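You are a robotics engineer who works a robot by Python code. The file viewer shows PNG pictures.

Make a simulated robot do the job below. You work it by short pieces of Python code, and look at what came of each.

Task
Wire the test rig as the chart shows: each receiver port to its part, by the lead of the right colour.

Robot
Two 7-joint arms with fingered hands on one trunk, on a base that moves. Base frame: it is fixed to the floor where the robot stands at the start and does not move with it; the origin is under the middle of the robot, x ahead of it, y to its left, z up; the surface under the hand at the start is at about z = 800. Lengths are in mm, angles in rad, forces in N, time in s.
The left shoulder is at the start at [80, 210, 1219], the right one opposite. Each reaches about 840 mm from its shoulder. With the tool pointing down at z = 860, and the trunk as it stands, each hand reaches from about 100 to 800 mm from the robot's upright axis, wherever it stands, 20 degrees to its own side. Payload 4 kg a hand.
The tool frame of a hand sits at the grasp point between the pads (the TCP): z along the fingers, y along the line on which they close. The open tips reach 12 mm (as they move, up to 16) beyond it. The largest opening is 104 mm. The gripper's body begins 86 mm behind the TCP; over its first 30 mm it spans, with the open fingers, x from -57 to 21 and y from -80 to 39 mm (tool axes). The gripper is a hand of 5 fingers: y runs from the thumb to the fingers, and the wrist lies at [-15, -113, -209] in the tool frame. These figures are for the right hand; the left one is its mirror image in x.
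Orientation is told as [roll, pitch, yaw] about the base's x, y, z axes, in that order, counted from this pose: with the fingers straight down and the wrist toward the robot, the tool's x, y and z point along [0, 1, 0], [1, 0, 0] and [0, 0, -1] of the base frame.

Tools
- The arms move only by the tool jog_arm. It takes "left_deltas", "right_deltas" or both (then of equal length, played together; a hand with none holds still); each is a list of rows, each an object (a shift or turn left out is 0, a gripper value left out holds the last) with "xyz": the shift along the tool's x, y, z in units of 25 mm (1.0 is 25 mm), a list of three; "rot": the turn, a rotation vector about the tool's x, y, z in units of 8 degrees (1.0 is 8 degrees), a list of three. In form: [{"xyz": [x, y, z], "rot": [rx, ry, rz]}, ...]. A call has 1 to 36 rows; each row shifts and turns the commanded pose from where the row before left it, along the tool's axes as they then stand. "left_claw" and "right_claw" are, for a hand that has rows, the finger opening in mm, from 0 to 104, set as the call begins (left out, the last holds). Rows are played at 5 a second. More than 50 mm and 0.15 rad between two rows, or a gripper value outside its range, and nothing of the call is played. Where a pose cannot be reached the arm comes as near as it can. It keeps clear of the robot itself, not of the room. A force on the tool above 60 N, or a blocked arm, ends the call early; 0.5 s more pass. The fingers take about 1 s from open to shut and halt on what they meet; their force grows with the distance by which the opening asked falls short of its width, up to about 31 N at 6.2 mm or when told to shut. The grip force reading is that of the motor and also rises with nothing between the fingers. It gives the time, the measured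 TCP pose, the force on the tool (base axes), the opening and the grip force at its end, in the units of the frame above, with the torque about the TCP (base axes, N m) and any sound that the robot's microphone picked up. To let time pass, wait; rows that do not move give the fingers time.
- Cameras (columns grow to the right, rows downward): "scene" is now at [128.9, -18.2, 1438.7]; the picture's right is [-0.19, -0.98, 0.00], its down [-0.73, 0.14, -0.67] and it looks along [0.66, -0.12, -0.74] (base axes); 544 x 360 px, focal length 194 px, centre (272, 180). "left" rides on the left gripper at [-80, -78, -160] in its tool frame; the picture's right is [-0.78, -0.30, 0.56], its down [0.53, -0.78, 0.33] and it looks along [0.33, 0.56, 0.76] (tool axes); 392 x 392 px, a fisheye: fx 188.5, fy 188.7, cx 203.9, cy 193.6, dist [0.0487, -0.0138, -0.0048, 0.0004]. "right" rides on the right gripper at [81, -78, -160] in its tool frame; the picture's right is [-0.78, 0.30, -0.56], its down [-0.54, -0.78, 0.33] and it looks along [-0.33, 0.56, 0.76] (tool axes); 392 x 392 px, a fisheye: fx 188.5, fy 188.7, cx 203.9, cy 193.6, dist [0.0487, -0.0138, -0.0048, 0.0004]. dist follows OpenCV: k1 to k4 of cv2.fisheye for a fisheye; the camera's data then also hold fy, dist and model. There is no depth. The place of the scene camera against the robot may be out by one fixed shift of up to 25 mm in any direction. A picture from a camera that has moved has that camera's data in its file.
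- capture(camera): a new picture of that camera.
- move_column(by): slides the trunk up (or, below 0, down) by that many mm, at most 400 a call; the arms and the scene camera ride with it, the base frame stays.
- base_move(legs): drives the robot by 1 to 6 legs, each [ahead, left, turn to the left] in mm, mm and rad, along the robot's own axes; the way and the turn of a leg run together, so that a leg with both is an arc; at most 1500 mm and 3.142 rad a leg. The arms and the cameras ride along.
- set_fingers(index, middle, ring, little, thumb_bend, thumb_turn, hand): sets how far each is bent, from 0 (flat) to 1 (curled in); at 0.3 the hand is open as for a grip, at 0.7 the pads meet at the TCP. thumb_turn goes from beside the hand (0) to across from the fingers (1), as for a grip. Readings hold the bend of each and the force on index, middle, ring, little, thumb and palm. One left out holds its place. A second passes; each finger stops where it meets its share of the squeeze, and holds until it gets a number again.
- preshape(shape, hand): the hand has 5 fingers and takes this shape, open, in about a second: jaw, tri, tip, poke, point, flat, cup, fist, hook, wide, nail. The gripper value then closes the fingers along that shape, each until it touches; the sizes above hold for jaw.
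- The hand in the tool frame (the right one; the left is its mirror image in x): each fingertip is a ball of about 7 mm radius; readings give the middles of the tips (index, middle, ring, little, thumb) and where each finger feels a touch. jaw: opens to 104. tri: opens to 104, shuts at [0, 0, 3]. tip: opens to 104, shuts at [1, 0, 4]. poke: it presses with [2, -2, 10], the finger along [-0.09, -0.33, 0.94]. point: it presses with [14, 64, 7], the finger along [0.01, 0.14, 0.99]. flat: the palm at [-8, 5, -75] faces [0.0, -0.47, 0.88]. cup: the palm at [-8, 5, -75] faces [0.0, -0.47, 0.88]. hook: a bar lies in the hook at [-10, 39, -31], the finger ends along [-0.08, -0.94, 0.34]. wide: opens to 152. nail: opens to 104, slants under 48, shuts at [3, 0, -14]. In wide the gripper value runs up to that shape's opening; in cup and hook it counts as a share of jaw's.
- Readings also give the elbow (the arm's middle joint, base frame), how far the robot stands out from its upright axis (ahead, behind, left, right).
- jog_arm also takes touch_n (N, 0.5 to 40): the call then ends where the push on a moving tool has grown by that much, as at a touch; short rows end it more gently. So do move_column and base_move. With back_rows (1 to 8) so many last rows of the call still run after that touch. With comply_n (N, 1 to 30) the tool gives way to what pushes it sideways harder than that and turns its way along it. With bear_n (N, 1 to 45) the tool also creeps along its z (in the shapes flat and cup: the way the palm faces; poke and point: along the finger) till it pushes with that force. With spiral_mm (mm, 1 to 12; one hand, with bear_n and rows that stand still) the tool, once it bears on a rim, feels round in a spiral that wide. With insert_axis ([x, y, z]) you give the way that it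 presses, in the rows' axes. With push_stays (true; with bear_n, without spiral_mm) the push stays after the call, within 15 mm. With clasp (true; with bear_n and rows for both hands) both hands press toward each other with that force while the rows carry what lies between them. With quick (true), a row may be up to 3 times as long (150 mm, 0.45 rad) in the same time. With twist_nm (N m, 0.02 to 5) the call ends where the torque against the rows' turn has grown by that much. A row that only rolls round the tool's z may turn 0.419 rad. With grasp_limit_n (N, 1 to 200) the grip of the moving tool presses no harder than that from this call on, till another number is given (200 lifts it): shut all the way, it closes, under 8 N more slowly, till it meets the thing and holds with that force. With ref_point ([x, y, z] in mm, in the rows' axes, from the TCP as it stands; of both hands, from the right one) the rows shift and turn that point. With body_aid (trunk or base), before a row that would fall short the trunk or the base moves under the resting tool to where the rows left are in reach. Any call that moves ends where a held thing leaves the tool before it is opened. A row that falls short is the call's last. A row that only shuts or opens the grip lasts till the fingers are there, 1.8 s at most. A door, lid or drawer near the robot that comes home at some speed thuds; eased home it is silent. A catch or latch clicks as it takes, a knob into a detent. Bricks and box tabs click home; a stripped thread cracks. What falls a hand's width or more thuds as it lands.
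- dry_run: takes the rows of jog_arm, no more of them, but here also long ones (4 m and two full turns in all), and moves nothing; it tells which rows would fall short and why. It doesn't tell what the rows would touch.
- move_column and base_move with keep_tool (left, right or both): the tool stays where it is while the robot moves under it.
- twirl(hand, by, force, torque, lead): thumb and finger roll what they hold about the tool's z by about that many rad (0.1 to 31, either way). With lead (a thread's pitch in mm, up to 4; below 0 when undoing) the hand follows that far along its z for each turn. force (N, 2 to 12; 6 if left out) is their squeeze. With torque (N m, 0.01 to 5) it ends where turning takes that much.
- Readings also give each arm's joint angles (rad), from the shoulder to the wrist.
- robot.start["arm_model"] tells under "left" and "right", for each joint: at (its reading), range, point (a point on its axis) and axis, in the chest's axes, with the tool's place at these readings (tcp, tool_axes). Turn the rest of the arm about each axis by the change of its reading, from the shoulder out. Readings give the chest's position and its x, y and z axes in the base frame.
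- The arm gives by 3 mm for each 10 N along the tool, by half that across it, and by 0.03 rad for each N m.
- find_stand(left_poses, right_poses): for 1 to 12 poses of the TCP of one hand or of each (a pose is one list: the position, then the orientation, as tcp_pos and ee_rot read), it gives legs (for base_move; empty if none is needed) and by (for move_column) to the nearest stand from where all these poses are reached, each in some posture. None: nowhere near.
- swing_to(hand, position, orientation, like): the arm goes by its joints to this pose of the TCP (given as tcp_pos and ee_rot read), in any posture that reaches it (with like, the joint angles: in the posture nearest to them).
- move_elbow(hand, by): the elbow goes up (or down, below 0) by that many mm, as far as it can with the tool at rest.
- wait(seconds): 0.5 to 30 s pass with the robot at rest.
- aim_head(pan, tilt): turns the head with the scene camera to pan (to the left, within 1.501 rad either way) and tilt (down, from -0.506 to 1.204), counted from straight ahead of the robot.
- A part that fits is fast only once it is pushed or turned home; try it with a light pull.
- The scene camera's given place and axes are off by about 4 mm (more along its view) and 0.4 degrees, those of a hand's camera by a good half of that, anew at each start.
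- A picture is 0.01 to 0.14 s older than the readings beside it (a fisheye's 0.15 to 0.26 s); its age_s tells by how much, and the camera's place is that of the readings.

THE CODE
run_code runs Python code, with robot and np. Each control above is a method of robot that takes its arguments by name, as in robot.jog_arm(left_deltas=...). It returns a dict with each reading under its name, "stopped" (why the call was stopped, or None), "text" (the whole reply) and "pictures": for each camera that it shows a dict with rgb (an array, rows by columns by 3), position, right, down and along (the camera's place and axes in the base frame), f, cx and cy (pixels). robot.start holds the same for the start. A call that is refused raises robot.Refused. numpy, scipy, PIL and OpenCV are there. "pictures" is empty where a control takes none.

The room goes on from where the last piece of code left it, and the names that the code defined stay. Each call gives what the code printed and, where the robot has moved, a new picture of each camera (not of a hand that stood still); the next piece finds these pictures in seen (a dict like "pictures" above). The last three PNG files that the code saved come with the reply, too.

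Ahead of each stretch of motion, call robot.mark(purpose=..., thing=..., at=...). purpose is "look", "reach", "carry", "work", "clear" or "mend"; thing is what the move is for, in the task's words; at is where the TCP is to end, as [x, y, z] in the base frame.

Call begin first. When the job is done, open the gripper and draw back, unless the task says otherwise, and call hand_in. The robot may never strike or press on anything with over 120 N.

Request:
begin()

```text
The code runs in /workdir/runs/start0.
clock: 0.0
left_tcp_pos: [502.8, 206.8, 1043.6]
left_ee_rot: [-0.001, 0.001, -0.001]
left_ft_force: [0.3, 0.2, 0.3]
left_torque: [0.02, 0.01, 0.0]
left_grip_width: 103.6
left_finger_force: 0.1
left_shape: jaw
left_bend: [0.3, 0.3, 0.3, 0.3, 0.3, 0.97]
left_finger forces: [0.1, 0.1, 0.1, 0.1, 0.0, 0.0]
left_fingertips: [[-5.9, 58.3, 2.4], [11.8, 59.2, 3.9], [27.9, 60.2, -0.2], [42.8, 57.8, -19.1], [-0.2, -58.8, 1.9]]
left_joint angles: [0.073, 0.721, -0.038, 1.929, 0.052, -2.002, 0.003]
left_elbow: [262.5, 224.6, 982.6]
right_tcp_pos: [552.0, -244.4, 1113.2]
right_ee_rot: [0.001, 0.004, 0.001]
right_ft_force: [0.6, 0.1, 0.6]
right_torque: [-0.01, 0.0, 0.0]
right_grip_width: 103.6
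right_finger_force: 0.0
right_shape: jaw
right_bend: [0.3, 0.3, 0.3, 0.3, 0.3, 0.97]
right_finger forces: [0.0, 0.0, 0.0, 0.0, 0.0, 0.0]
right_fingertips: [[5.8, 57.8, 3.2], [-11.0, 59.0, 3.8], [-28.1, 58.7, 0.1], [-42.9, 56.8, -19.0], [-0.2, -59.2, 2.2]]
right_joint angles: [0.328, 1.04, -0.246, 1.669, 0.323, -2.011, 0.11]
right_elbow: [316.4, -296.1, 1049.5]
trunk travel left (down, up): [-594.0, 246.0]
robot x, y, heading: [-0.4, 2.7, 0.004]
stands out: [628.0, 270.0, 279.0, 353.0]
chest position: [4.1, -0.3, 1218.5]
chest axes: [[1.0, 0.0, -0.0029], [0.0, 1.0, 0.0002], [0.0029, -0.0002, 1.0]]
head pan, tilt: [-0.187, 0.836]
at 0 s; pictures: scene, right, left
```

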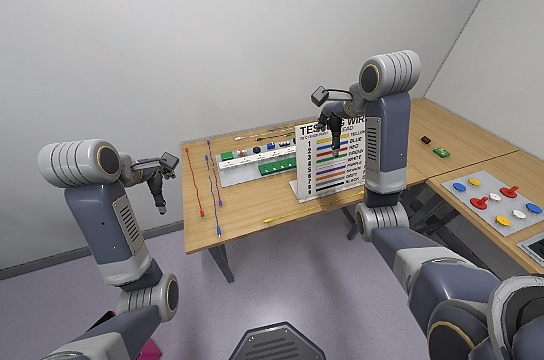

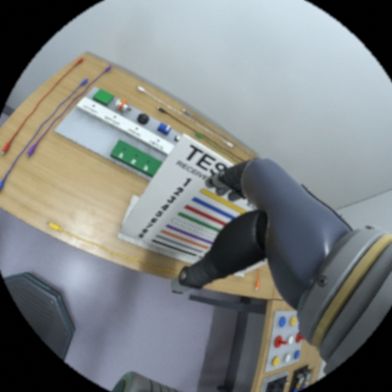

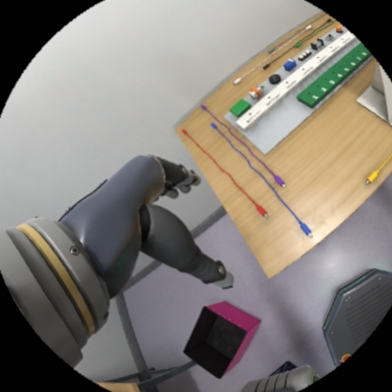

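```python
from PIL import Image
import cv2, os
print(robot.start.keys())
P=robot.start['pictures']
for k,v in P.items():
    print(k,{a:(b if a!='rgb' else b.shape) for a,b in v.items()})
def save(img,name,box=None,s=3):
    im=Image.fromarray(img)
    if box: im=im.crop(box)
    im=im.resize((int(im.width*s),int(im.height*s)),Image.BICUBIC)
    im.save(name)
save(P['scene']['rgb'],'a.png',(170,90,450,260),5)
save(P['right']['rgb'],'b.png',(0,40,300,320),4)
save(P['left']['rgb'],'c.png',(160,0,392,290),4)
print(robot.start['arm_model'])
```

```text
dict_keys(['stopped', 'text', 'clock', 'left_tcp_pos', 'left_ee_rot', 'left_ft_force', 'left_torque', 'left_grip_width', 'left_finger_force', 'left_shape', 'left_bend', 'left_finger forces', 'left_fingertips', 'left_joint angles', 'left_elbow', 'right_tcp_pos', 'right_ee_rot', 'right_ft_force', 'right_torque', 'right_grip_width', 'right_finger_force', 'right_shape', 'right_bend', 'right_finger forces', 'right_fingertips', 'right_joint angles', 'right_elbow', 'trunk travel left (down, up)', 'robot x, y, heading', 'stands out', 'chest position', 'chest axes', 'head pan, tilt', 'pictures', 'arm_model'])
scene {'position': array([ 128.9,  -18.2, 1438.7]), 'right': array([-1.857e-01, -9.826e-01,  3.000e-04]), 'down': array([-0.7312,  0.1379, -0.6681]), 'along': array([ 0.6564, -0.1243, -0.7441]), 'f': 194.2, 'cx': 272.0, 'cy': 180.0, 'age_s': 0.056, 'rgb': (360, 544, 3)}
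right {'position': array([ 473.4, -164.2, 1271.5]), 'right': array([ 0.2976, -0.776 ,  0.5561]), 'down': array([-0.7766, -0.5356, -0.3319]), 'along': array([ 0.5553, -0.333 , -0.7621]), 'f': 188.5, 'cx': 203.9, 'cy': 193.6, 'fy': 188.7, 'dist': array([ 0.0487, -0.0138, -0.0048,  0.0004]), 'model': 'fisheye', 'age_s': 0.207, 'rgb': (392, 392, 3)}
left {'position': array([ 425.7,  126.6, 1204.2]), 'right': array([-0.2973, -0.7766, -0.5554]), 'down': array([-0.7773,  0.5347, -0.3316]), 'along': array([ 0.5545,  0.3331, -0.7626]), 'f': 188.5, 'cx': 203.9, 'cy': 193.6, 'fy': 188.7, 'dist': array([ 0.0487, -0.0138, -0.0048,  0.0004]), 'model': 'fisheye', 'age_s': 0.182, 'rgb': (392, 392, 3)}
{'left': {'at': [0.07348, 0.72152, -0.0391, 1.92929, 0.05271, -2.00207, 0.00297], 'range': [[-1.8675, 1.8675], [-1.15192, 2.16421], [-2.56563, 2.56563], [0.03491, 2.56563], [-2.86234, 2.86234], [-2.00713, 2.00713], [-3.00197, 3.00197]], 'point': [[76.3, 210.3, 70.3], [76.5, 210.3, 0.3], [135.9, 214.6, -67.1], [259.7, 224.4, -237.7], [287.2, 223.2, -143.5], [383.0, 222.9, 36.6], [425.4, 222.8, -19.1]], 'axis': [[-0.0029, 0.0002, 1.0], [0.0733, -0.9973, 0.0004], [-0.6609, -0.0483, 0.7489], [0.0441, -0.9987, -0.0255], [-0.4698, 0.0018, -0.8828], [-0.0024, -1.0, -0.0007], [-0.6056, 0.0009, 0.7958]], 'slides': [False, False, False, False, False, False, False], 'tcp': [497.5, 207.7, -172.1], 'tool_axes': [[0.0001, 1.0, -0.001], [1.0, -0.0001, 0.0047], [0.0047, -0.001, -1.0]]}, 'right': {'at': [0.32795, 1.04057, -0.24574, 1.66836, 0.32219, -2.0101, 0.11048], 'range': [[-1.8675, 1.8675], [-1.15192, 2.16421], [-2.56563, 2.56563], [0.03491, 2.56563], [-2.86234, 2.86234], [-2.00713, 2.00713], [-3.00197, 3.00197]], 'point': [[76.3, -209.7, 70.4], [76.5, -209.7, 0.4], [150.1, -234.7, -44.9], [311.1, -294.6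, -167.4], [337.7, -279.7, -74.2], [431.2, -259.4, 106.0], [473.6, -259.4, 50.3]], 'axis': [[0.0029, -0.0002, -1.0], [-0.3221, -0.9467, -0.0007], [0.8181, -0.278, -0.5034], [-0.1966, -0.9578, 0.2096], [0.4582, 0.0992, 0.8833], [0.088, -0.9939, 0.066], [0.6056, 0.0008, -0.7958]], 'slides': [False, False, False, False, False, False, False], 'tcp': [545.7, -244.2, -102.7], 'tool_axes': [[-0.0003, 1.0, 0.0008], [1.0, 0.0002, 0.0047], [0.0047, 0.0008, -1.0]]}}
at 0 s; pictures: a.png, b.png, c.png
```

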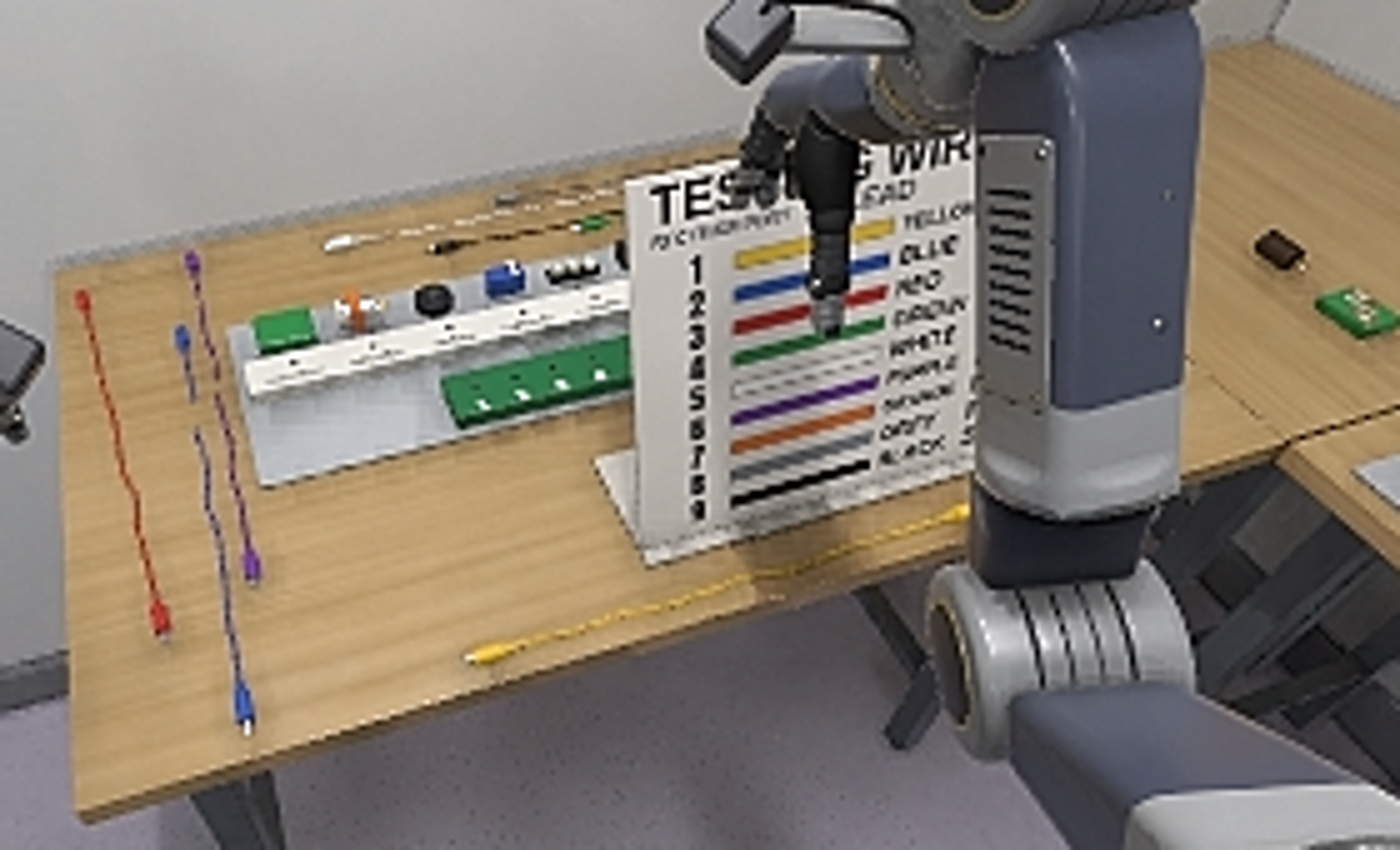

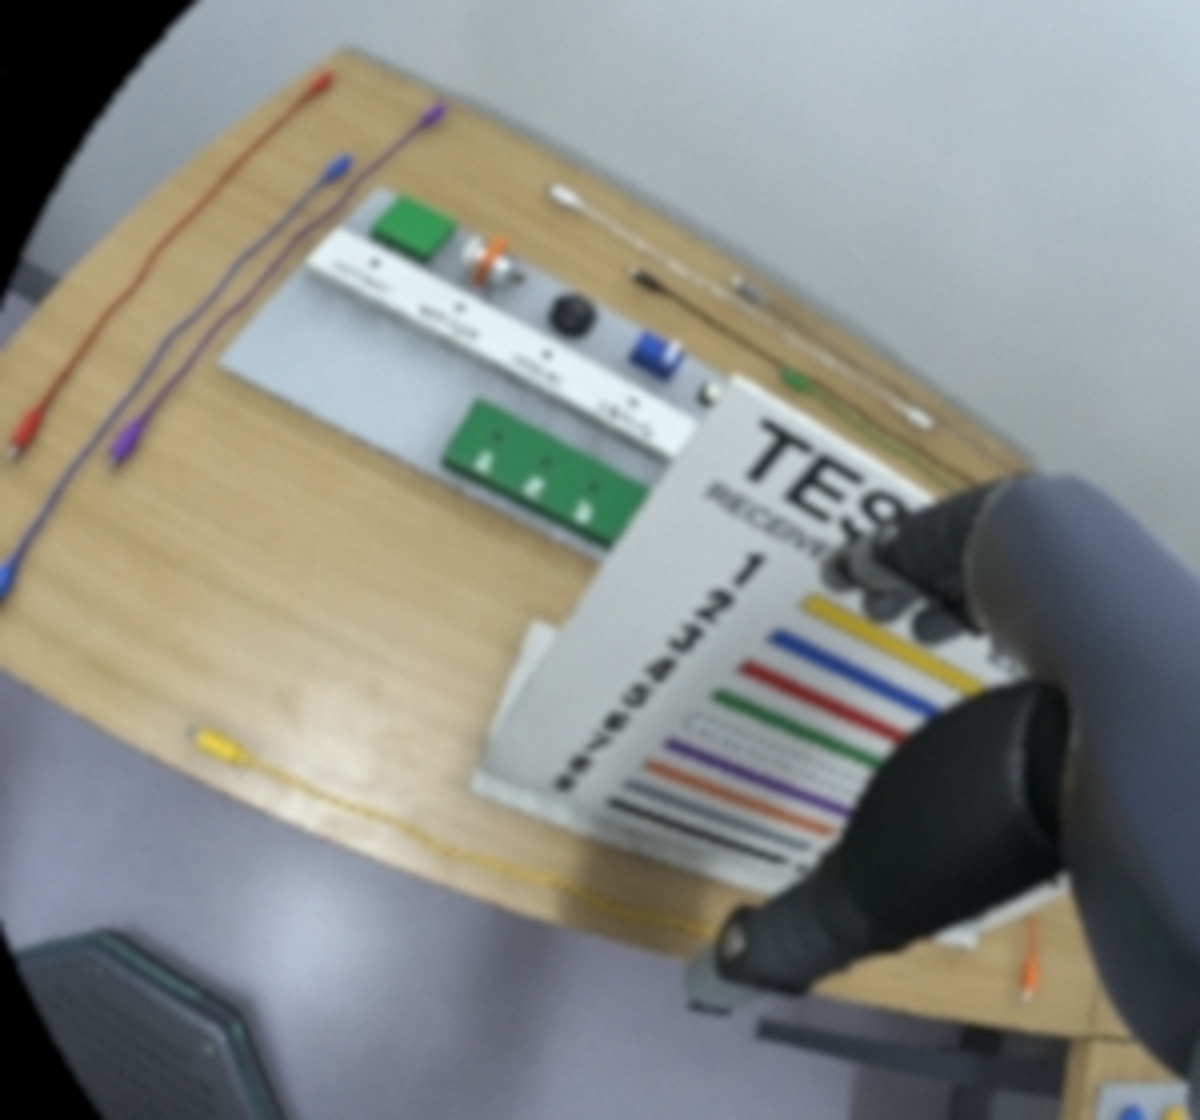

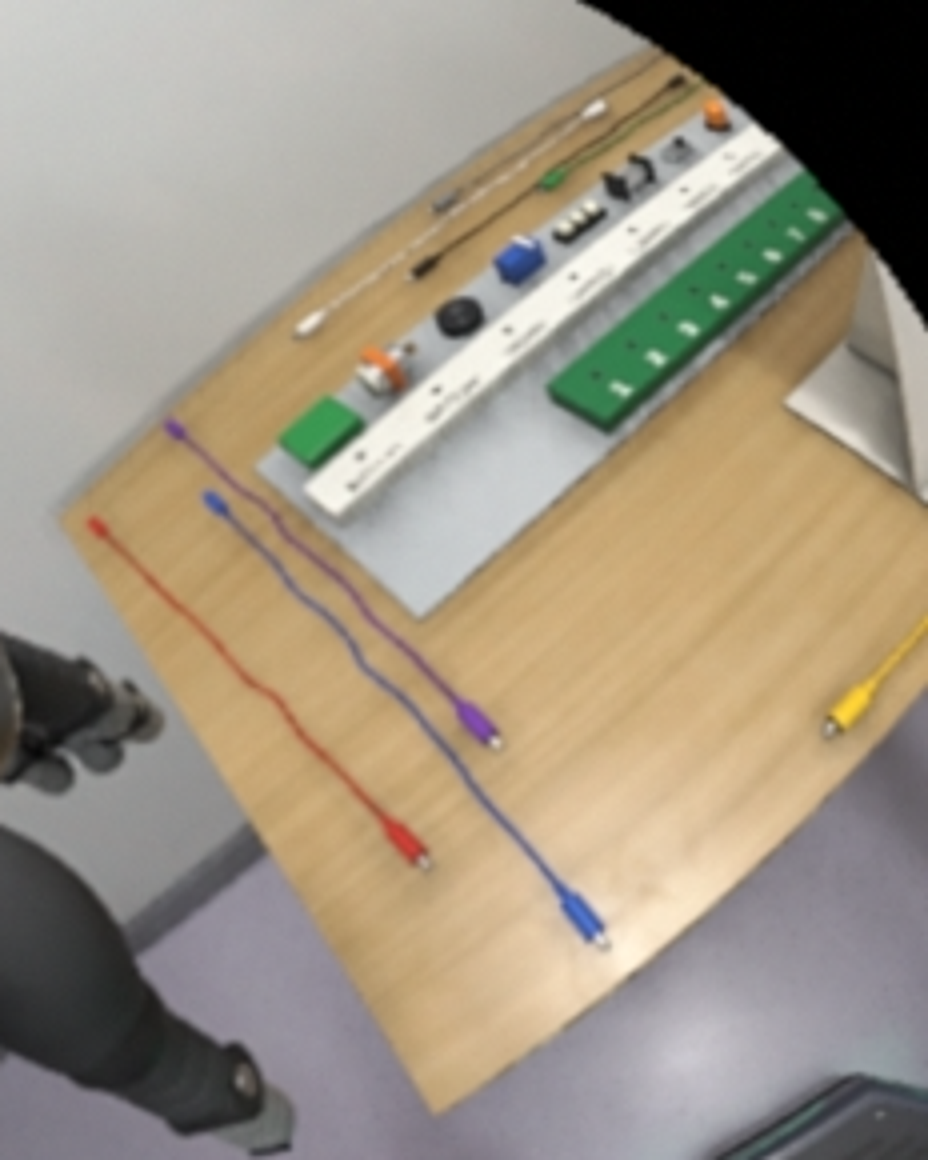

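```python
from scipy.spatial.transform import Rotation as Rot
from PIL import ImageDraw
np.set_printoptions(precision=2,suppress=True,linewidth=160)
def camR(c): return np.array([c['right'],c['down'],c['along']],float)
def project(c,X):
    X=np.asarray(X,float); sh=X.shape[:-1]; X=X.reshape(-1,3)
    p=(X-np.array(c['position']))@camR(c).T
    if c.get('model')=='fisheye':
        r=np.hypot(p[:,0],p[:,1]); th=np.arctan2(r,p[:,2]); k=c['dist']
        td=th*(1+k[0]*th**2+k[1]*th**4+k[2]*th**6+k[3]*th**8)
        s=td/np.maximum(r,1e-9)
        uv=np.c_[c['cx']+c['f']*p[:,0]*s,c['cy']+c['fy']*p[:,1]*s]
        uv[th>1.45]=-1e4
    else:
        z=np.maximum(p[:,2],1e-6)
        uv=np.c_[c['cx']+c['f']*p[:,0]/z,c['cy']+c['f']*p[:,1]/z]
    return uv.reshape(sh+(2,))
def ray(c,u,v):
    if c.get('model')=='fisheye':
        x=(u-c['cx'])/c['f']; y=(v-c['cy'])/c['fy']; td=np.hypot(x,y); k=c['dist']; th=td
        for i in range(20):
            f=th*(1+k[0]*th**2+k[1]*th**4+k[2]*th**6+k[3]*th**8)-td
            th-=f/(1+3*k[0]*th**2+5*k[1]*th**4+7*k[2]*th**6+9*k[3]*th**8)
        d=np.array([x/td*np.sin(th),y/td*np.sin(th),np.cos(th)])
    else:
        d=np.array([(u-c['cx'])/c['f'],(v-c['cy'])/c['f'],1.]); d/=np.linalg.norm(d)
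    d=camR(c).T@d
    return d/np.linalg.norm(d)
def onz(c,u,v,z):
    d=ray(c,u,v); o=np.array(c['position'],float); return o+d*(z-o[2])/d[2]
def tri(obs):
    A=np.zeros((3,3)); b=np.zeros(3)
    for c,u,v in obs:
        d=ray(c,u,v); M=np.eye(3)-np.outer(d,d); A+=M; b+=M@np.array(c['position'])
    X=np.linalg.solve(A,b)
    return X,[project(c,X)-np.array([u,v]) for c,u,v in obs]
def ortho(c,x0,x1,y0,y1,z,res=1.0,grid=50,name=None):
    xs=np.arange(x1,x0,-res); ys=np.arange(y1,y0,-res)
    X,Y=np.meshgrid(xs,ys,indexing='ij')
    uv=project(c,np.stack([X,Y,np.full_like(X,z)],-1)).astype(np.float32)
    im=cv2.remap(c['rgb'],uv[...,0],uv[...,1],cv2.INTER_CUBIC)
    I=Image.fromarray(im)
    if grid:
        d=ImageDraw.Draw(I)
        for x in np.arange(np.ceil(x0/grid)*grid,x1+1e-6,grid):
            r=(x1-x)/res; d.line([0,r,12,r],fill=(255,0,0)); d.text((14,r-5),'%d'%x,fill=(255,0,0))
            for y in np.arange(np.ceil(y0/grid)*grid,y1+1e-6,grid):
                cc=(y1-y)/res; d.line([cc-2,r,cc+2,r],fill=(0,255,255)); d.line([cc,r-2,cc,r+2],fill=(0,255,255))
        for y in np.arange(np.ceil(y0/grid)*grid,y1+1e-6,grid):
            cc=(y1-y)/res; d.line([cc,0,cc,12],fill=(255,0,0)); d.text((cc-10,14),'%d'%y,fill=(255,0,0))
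    if name: I.save(name)
    return I
P0=P
ortho(P['scene'],350,1150,-1000,300,800,1.0,name='a.png')
ortho(P['left'],350,1150,-1000,300,800,1.0,name='b.png')
ortho(P['right'],350,1150,-1000,300,800,1.0,name='c.png')
# table height by triangulation
for nm,s,l,r in [('red near',(170+160/5,90+617/5),(160+405/4,843/4),(27/4,40+427/4)),('yellow',(170+490/5,90+654/5),(160+848/4,707/4),(216/4,40+745/4)),('purple',(170+252/5,90+565/5),(160+478/4,722/4),(127/4,40+440/4))]:
    print(nm,tri([(P['scene'],s[0]-.5,s[1]-.5),(P['left'],l[0]-.5,l[1]-.5),(P['right'],r[0]-.5,r[1]-.5)]),tri([(P['left'],l[0]-.5,l[1]-.5),(P['right'],r[0]-.5,r[1]-.5)]))
```

```text
red near (array([581.32, 180.73, 806.32]), [array([-2.62, -1.76]), array([2.58, 1.25]), array([1.23, 1.93])]) (array([582.26, 182.91, 814.8 ]), [array([0.45, 0.44]), array([ 0.2 , -0.51])])
yellow (array([504.74, -62.15, 802.73]), [array([-2.67, -1.74]), array([2.21, 2.99]), array([3.14, 2.01])]) (array([506.46, -56.  , 817.32]), [array([1.08, 1.04]), array([ 0.45, -1.31])])
purple (array([618.79, 110.79, 806.03]), [array([-2.41, -1.92]), array([2.62, 1.88]), array([1.5 , 1.88])]) (array([619.06, 113.24, 816.2 ]), [array([0.69, 0.63]), array([ 0.28, -0.79])])
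at 0 s; pictures: a.png, b.png, c.png
```

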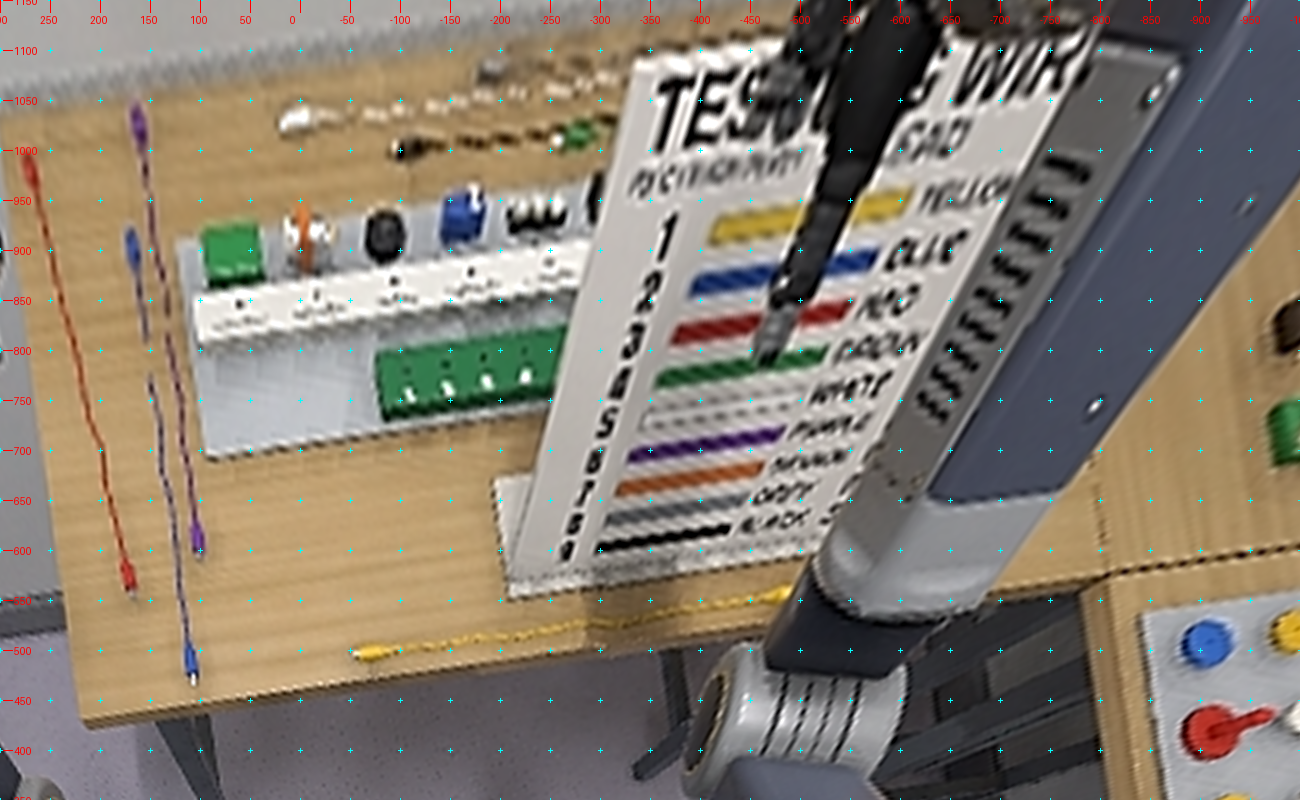

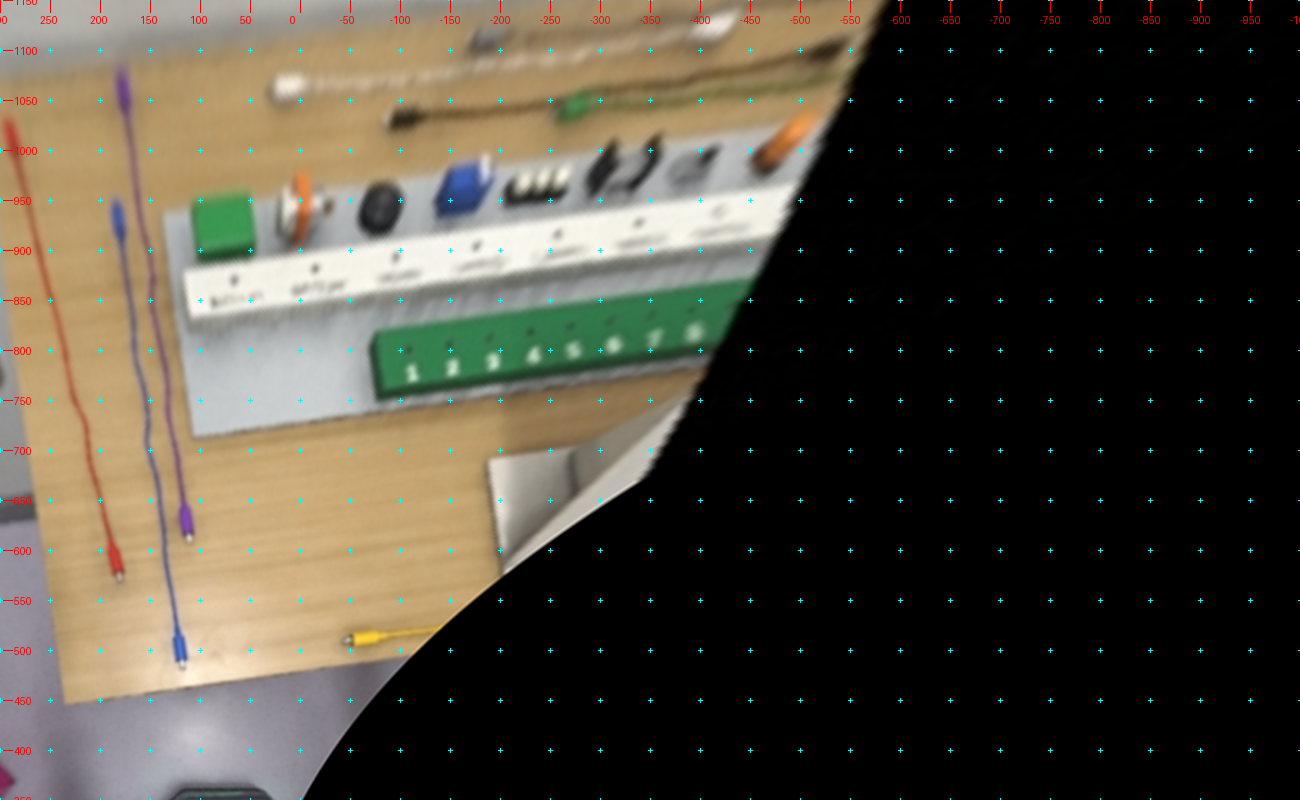

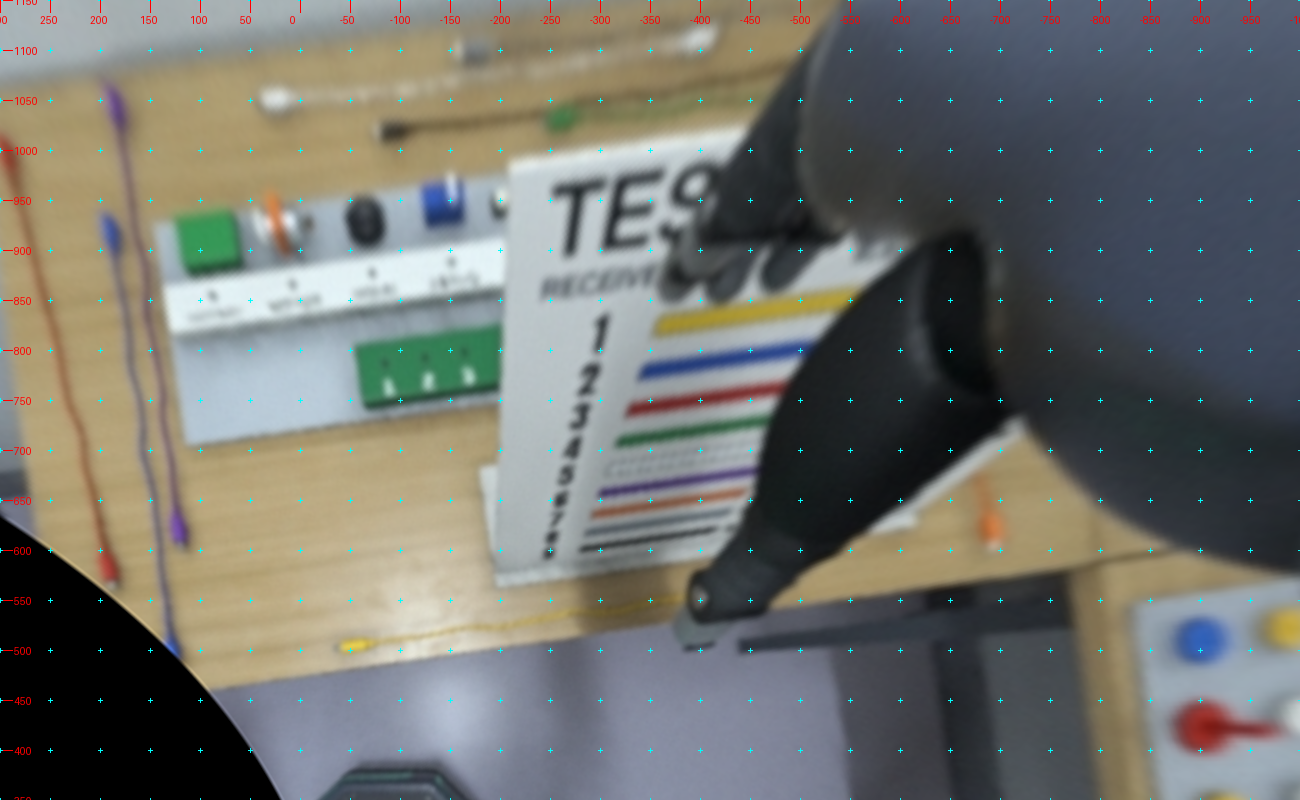

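```python
import time
R0=np.array([[0,1,0],[1,0,0],[0,0,-1.]]).T
def rpy2R(r): return Rot.from_euler('xyz',r).as_matrix()@R0
def R2rpy(R): return Rot.from_matrix(R@R0.T).as_euler('xyz')
def rv(v): return Rot.from_rotvec(v).as_matrix()
def unit(v): v=np.array(v,float); return v/np.linalg.norm(v)
S=dict(robot.start)
def upd(r):
    for k,v in r.items():
        if k!='pictures': S[k]=v
    return r
def pose(h): return np.array(S[h+'_tcp_pos'],float),rpy2R(S[h+'_ee_rot'])
AM=robot.start['arm_model']
def fk(h,q):
    m=AM[h]; R=np.eye(3); t=np.zeros(3); pts=[]; axs=[]
    for i in range(7):
        a=unit(m['axis'][i]); p=np.array(m['point'][i])
        pts.append(R@p+t); axs.append(R@a)
        Ri=rv(a*(q[i]-m['at'][i])); ti=p-Ri@p
        t=R@ti+t; R=R@Ri
    return R@np.array(m['tcp'])+t,R@np.array(m['tool_axes']).T,np.array(pts),np.array(axs)
def chest(): return np.array(S['chest position'],float),np.array(S['chest axes'],float).T
for h in('left','right'):
    p,R,pts,ax=fk(h,S[h+'_joint angles']); c,C=chest(); print(C@p+c,C@pts[3]+c,C@pts[5]+c,R2rpy(C@R))
L,Rr,Sc=P['left'],P['right'],P['scene']
def sc(x,y): return (Sc,170+x/5-.5,90+y/5-.5)
def lf(x,y): return (L,160+x/4-.5,y/4-.5)
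def rt(x,y): return (Rr,x/4-.5,40+y/4-.5)
print('chart top left',tri([sc(626,181),rt(733,373)]))
print('chart base front left',tri([sc(647,565),rt(472,790)]))
print('chart base back left',tri([lf(786,403),rt(535,620)]))
print('plate front left',tri([lf(420,620),rt(220,362)]))
print('plate back left',tri([lf(256,465),rt(383,186)]))
print('port1',tri([lf(597,376),rt(497,437)]))
print('port3',tri([lf(664,317),rt(592,486)]))
print('sock1',tri([lf(361,457),rt(375,263)]))
print('sock4',tri([lf(574,277),rt(633,402)]))
print('back left corner',tri([lf(58,515),rt(343,48)]))
print(robot.start['text'][-600:])
```

```text
[ 501.06  207.59 1044.74] [262.99 224.03 980.  ] [ 387.3   222.73 1253.85] [-0. -0.  0.]
[ 549.18 -244.29 1113.91] [ 314.62 -294.85 1050.  ] [ 435.5  -259.64 1323.05] [ 0. -0.  0.]
chart top left (array([ 648.93, -183.89, 1101.26]), [array([-1.75, -1.98]), array([-0.15,  6.47])])
chart base front left (array([ 562.34, -204.99,  790.92]), [array([-1.61, -0.35]), array([1.55, 2.21])])
chart base back left (array([ 678.91, -178.95,  812.91]), [array([0.59, 0.49]), array([ 0.21, -0.7 ])])
plate front left (array([703.35, 106.86, 810.74]), [array([0.44, 0.37]), array([ 0.17, -0.5 ])])
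plate back left (array([913.91, 134.81, 817.12]), [array([0.34, 0.24]), array([ 0.12, -0.38])])
port1 (array([766.36, -89.05, 833.12]), [array([0.58, 0.47]), array([ 0.22, -0.67])])
port3 (array([ 776.28, -162.05,  834.55]), [array([0.56, 0.45]), array([ 0.21, -0.65])])
sock1 (array([829.67,  70.98, 833.57]), [array([0.5 , 0.38]), array([ 0.18, -0.56])])
sock4 (array([ 861.2 , -150.81,  833.78]), [array([0.52, 0.41]), array([ 0.2, -0.6])])
back left corner (array([1040.99,  312.86,  818.06]), [array([0.6 , 0.35]), array([ 0.19, -0.64])])
: jaw
right_bend: [0.3, 0.3, 0.3, 0.3, 0.3, 0.97]
right_finger forces: [0.0, 0.0, 0.0, 0.0, 0.0, 0.0]
right_fingertips: [[5.8, 57.8, 3.2], [-11.0, 59.0, 3.8], [-28.1, 58.7, 0.1], [-42.9, 56.8, -19.0], [-0.2, -59.2, 2.2]]
right_joint angles: [0.328, 1.04, -0.246, 1.669, 0.323, -2.011, 0.11]
right_elbow: [316.4, -296.1, 1049.5]
trunk travel left (down, up): [-594.0, 246.0]
robot x, y, heading: [-0.4, 2.7, 0.004]
stands out: [628.0, 270.0, 279.0, 353.0]
chest position: [4.1, -0.3, 1218.5]
chest axes: [[1.0, 0.0, -0.0029], [0.0, 1.0, 0.0002], [0.0029, -0.0002, 1.0]]
head pan, tilt: [-0.187, 0.836]
at 0 s; pictures: none, as the robot has not moved
```

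```python
from scipy.interpolate import PchipInterpolator
from scipy.spatial.transform import RotationSpline, Slerp
def ang(Ra,Rb): return np.linalg.norm(Rot.from_matrix(Ra.T@Rb).as_rotvec())
def path(start,wps,vmax=35.,wmax=0.11,n=None,blend=True):
    """smooth poses through the waypoints, eased at both ends"""
    W=[start]+list(wps)
    d=[max(np.linalg.norm(W[i+1][0]-W[i][0])/vmax,ang(W[i][1],W[i+1][1])/wmax,1e-3) for i in range(len(W)-1)]
    s=np.r_[0,np.cumsum(d)]
    Pp=np.array([w[0] for w in W]); 
    fp=PchipInterpolator(s,Pp) if (len(W)>2 and blend) else (lambda t:np.array([np.interp(t,s,Pp[:,k]) for k in range(3)]).T)
    fr=Slerp(s,Rot.from_matrix(np.array([w[1] for w in W])))
    N=n or int(np.ceil(s[-1]))+(2 if s[-1]>1.5 else 1)
    while True:
        w=np.ones(N)
        if N>=5: w[0]=w[-1]=0.35; w[1]=w[-2]=0.75
        elif N>=3: w[0]=w[-1]=0.6
        t=np.clip(np.cumsum(w)/w.sum()*s[-1],0,s[-1])
        out=list(zip(fp(t),fr(t).as_matrix()))
        A=[start]+out
        if all(np.linalg.norm(A[i+1][0]-A[i][0])<48 and ang(A[i][1],A[i+1][1])<0.145 for i in range(N)): return out
        N+=1
def torows(start,poses):
    rows=[]; p,R=start
    for q,Q in poses:
        rows.append({'xyz':[float(x) for x in R.T@(q-p)/25.],'rot':[float(x) for x in Rot.from_matrix(R.T@Q).as_rotvec()/np.radians(8)]})
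        p,R=q,Q
    return rows
def rep(h=None,r=None):
    for k in ([h] if h else ['left','right']):
        print(k,'p',np.array(S[k+'_tcp_pos']),'rpy',S[k+'_ee_rot'],'F',S[k+'_ft_force'],'T',S[k+'_torque'],'w',S[k+'_grip_width'],'gf',S[k+'_finger_force'],'ff',S[k+'_finger forces'],'elb',S[k+'_elbow'],'q',S[k+'_joint angles'])
    print('stopped',S['stopped'],'clock',S['clock'],'chest',S['chest position'],'base',S['robot x, y, heading'])
    extra=[l for l in S['text'].split('\n') if not l.startswith(('left_','right_','clock','trunk travel','robot x','stands out','chest','head pan','at '))]
    if extra: print('TEXT:',extra)
PICS=[]
def keep(r,tag=''):
    for k,v in r.get('pictures',{}).items():
        v=dict(v); v['cam']=k; v['tag']=tag; v['clock']=S['clock']; v['base']=list(S['robot x, y, heading'])
        if k!='scene': v['tcp']=pose(k); v['tips']=np.array(S[k+'_fingertips'])
        PICS.append(v)
def go(h,wps,claw=None,vmax=35.,wmax=0.11,n=None,still=0,**kw):
    st=pose(h); ps=path(st,wps,vmax,wmax,n); rows=torows(st,ps)+[{'xyz':[0,0,0]}]*still
    while rows:
        a={h+'_deltas':rows[:36]}; rows=rows[36:]
        if claw is not None: a[h+'_claw']=claw
        r=upd(robot.jog_arm(**a,**kw))
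        if r['stopped']: break
    return r
def dry(h,wps,vmax=35.,wmax=0.11):
    st=pose(h); ps=path(st,wps,vmax,wmax); 
    if len(ps)>36: ps=path(st,wps,vmax*2,wmax*2)[::int(np.ceil(len(ps)/36))]+[wps[-1]]
    r=robot.dry_run(**{h+'_deltas':torows(st,ps)}); return r['text']
def cap(k,tag=''):
    r=robot.capture(camera=k); keep(r,tag); return PICS[-1]
keep(robot.start,'start')
tg=(np.array([500,-545,1000.]),rpy2R([0,-0.35,-0.05]))
wp=[(np.array([490,-330,1100.]),rpy2R([0,-0.1,0])),tg]
print(dry('right',wp))
```

```text
every row is in reach
right fingertips at the last pose, as now bent (base frame): [[555.0, -542.0, 1017.0], [555.0, -559.0, 1017.0], [553.0, -576.0, 1020.0], [544.0, -590.0, 1037.0], [444.0, -542.0, 978.0]]
at 0 s; pictures: scene
```

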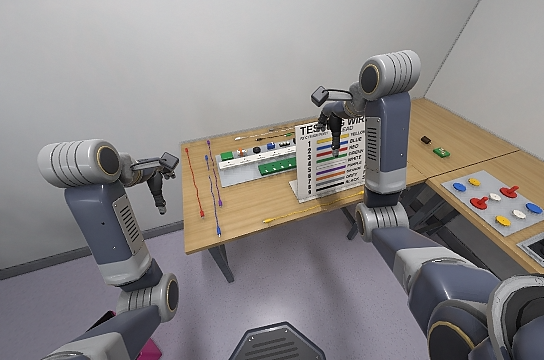

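```python
robot.mark(purpose='look',thing='the chart',at=[500,-545,1000])
r=go('right',wp); rep('right')
time.sleep(0.3)
c=cap('right','chart'); s=cap('scene','chart')
save(c['rgb'],'a.png',(0,20,300,300),4)
save(s['rgb'],'b.png',(270,90,450,230),7)
```

```text
right p [ 499.  -543.6  999.5] rpy [0.001, -0.355, -0.053] F [0.6, 0.1, -0.4] T [-0.01, 0.0, 0.01] w 104.0 gf 0.1 ff [0.1, 0.0, 0.0, 0.0, 0.0, 0.0] elb [175.1, -358.2, 975.3] q [0.998, 0.689, -0.054, 1.47, 0.759, -1.424, -0.707]
stopped None clock 3.4 chest [2.0, -1.0, 1218.4] base [-0.4, 2.7, 0.004]
TEXT: ["right joints allow a turn about the tool's z of: [3.84, -2.443]"]
at 3 s; pictures: scene, right, a.png, b.png
```

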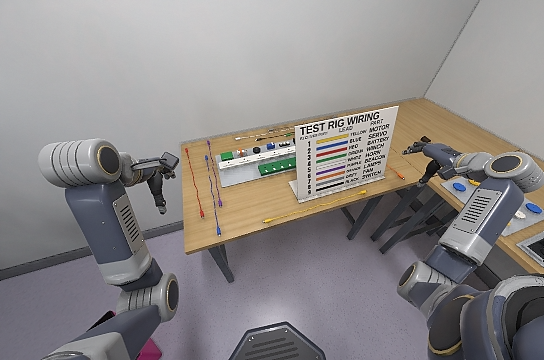

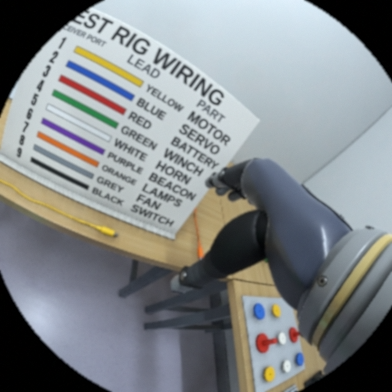

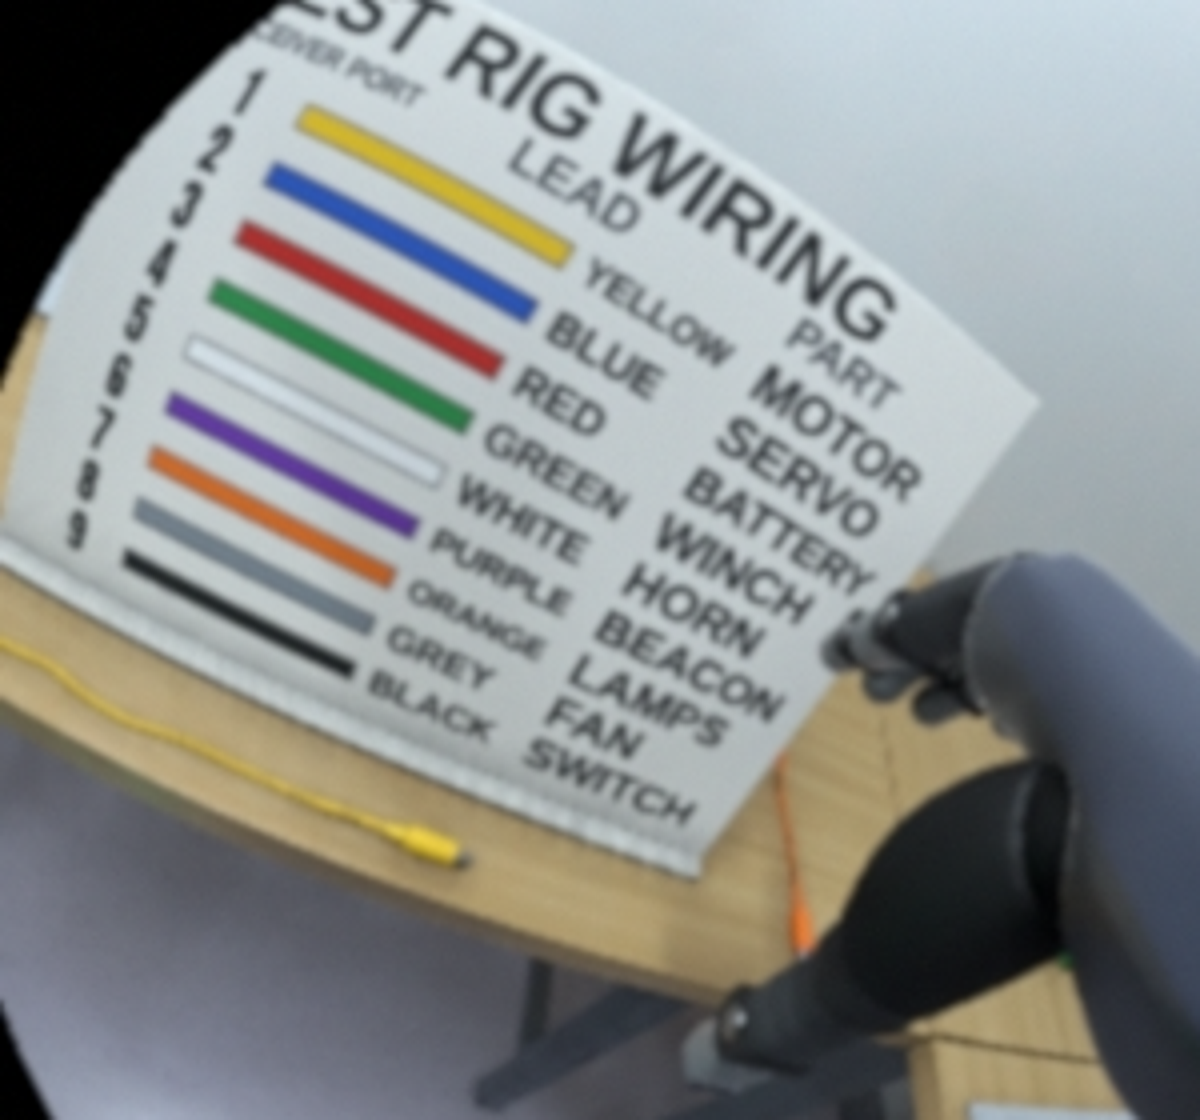

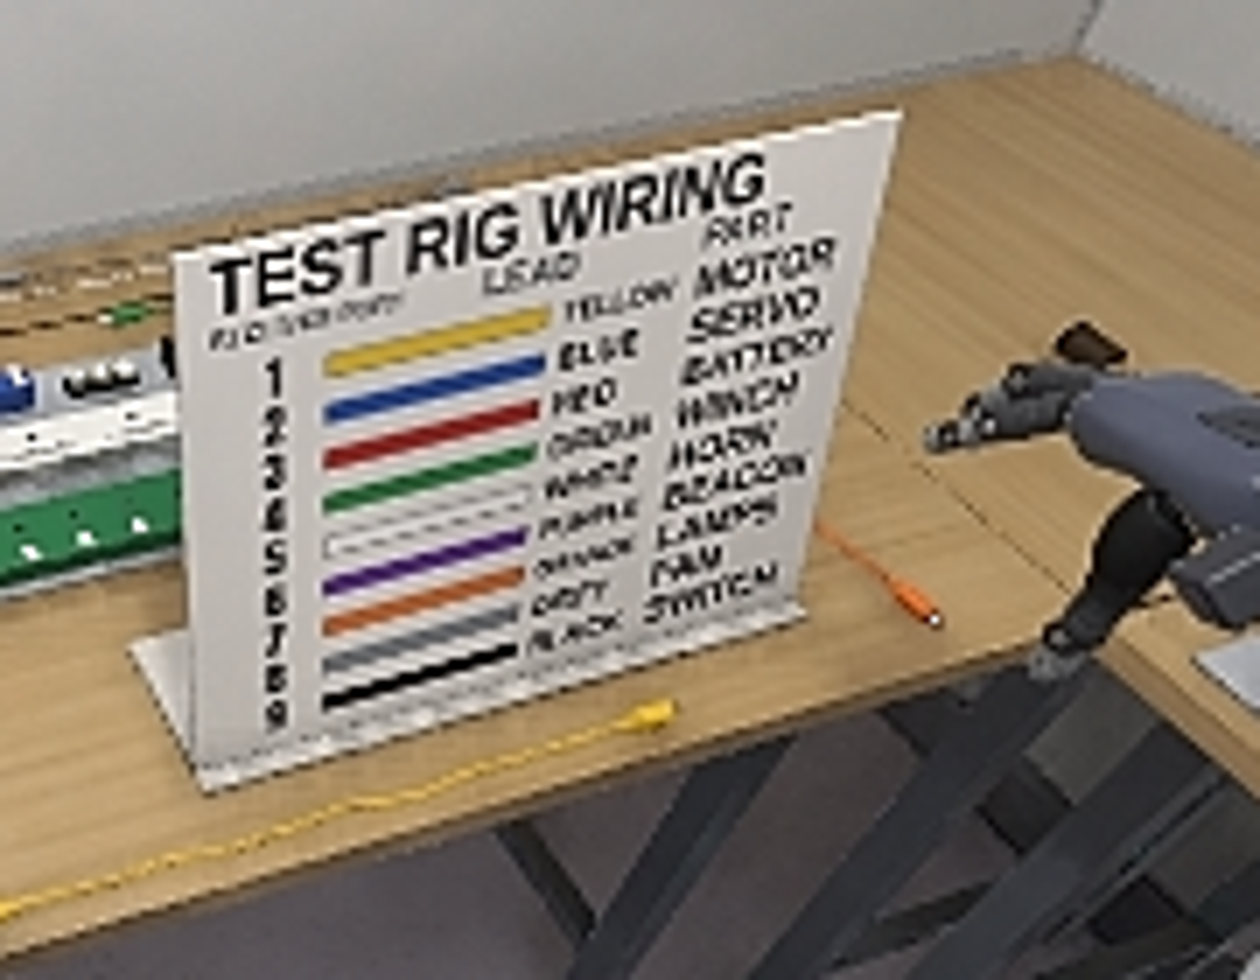

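```python
ortho(P0['left'],-500,1400,-900,1200,0,2.0,grid=200,name='a.png')
ortho(s,-500,1400,-1500,1200,0,2.0,grid=200,name='b.png')
save(s['rgb'],'c.png',(150,170,544,360),3.4)
print('chart top right',tri([(s,270+901/7-.5,90+110/7-.5),(c,1041/4-.5,20+402/4-.5)]))
print('chart base fr right',tri([(s,270+806/7-.5,90+613/7-.5),(c,700/4-.5,20+877/4-.5)]))
print('yellow right',tri([(s,270+655/7-.5,90+714/7-.5),(c,432/4-.5,20+846/4-.5)]))
print('yellow right',onz(c,432/4-.5,20+846/4-.5,816),onz(c,700/4-.5,20+877/4-.5,812))
```

```text
chart top right (array([ 696.52, -585.11, 1099.82]), [array([-0.43,  0.29]), array([ 0.83, -0.02])])
chart base fr right (array([ 596.34, -596.4 ,  833.68]), [array([-0.13, -1.13]), array([-1.17,  2.1 ])])
yellow right (array([ 546.13, -471.01,  827.32]), [array([-0.44, -1.37]), array([-1.25,  3.11])])
yellow right [ 559.72 -471.17  816.  ] [ 619.72 -608.66  812.  ]
at 3 s; pictures: a.png, b.png, c.png
```

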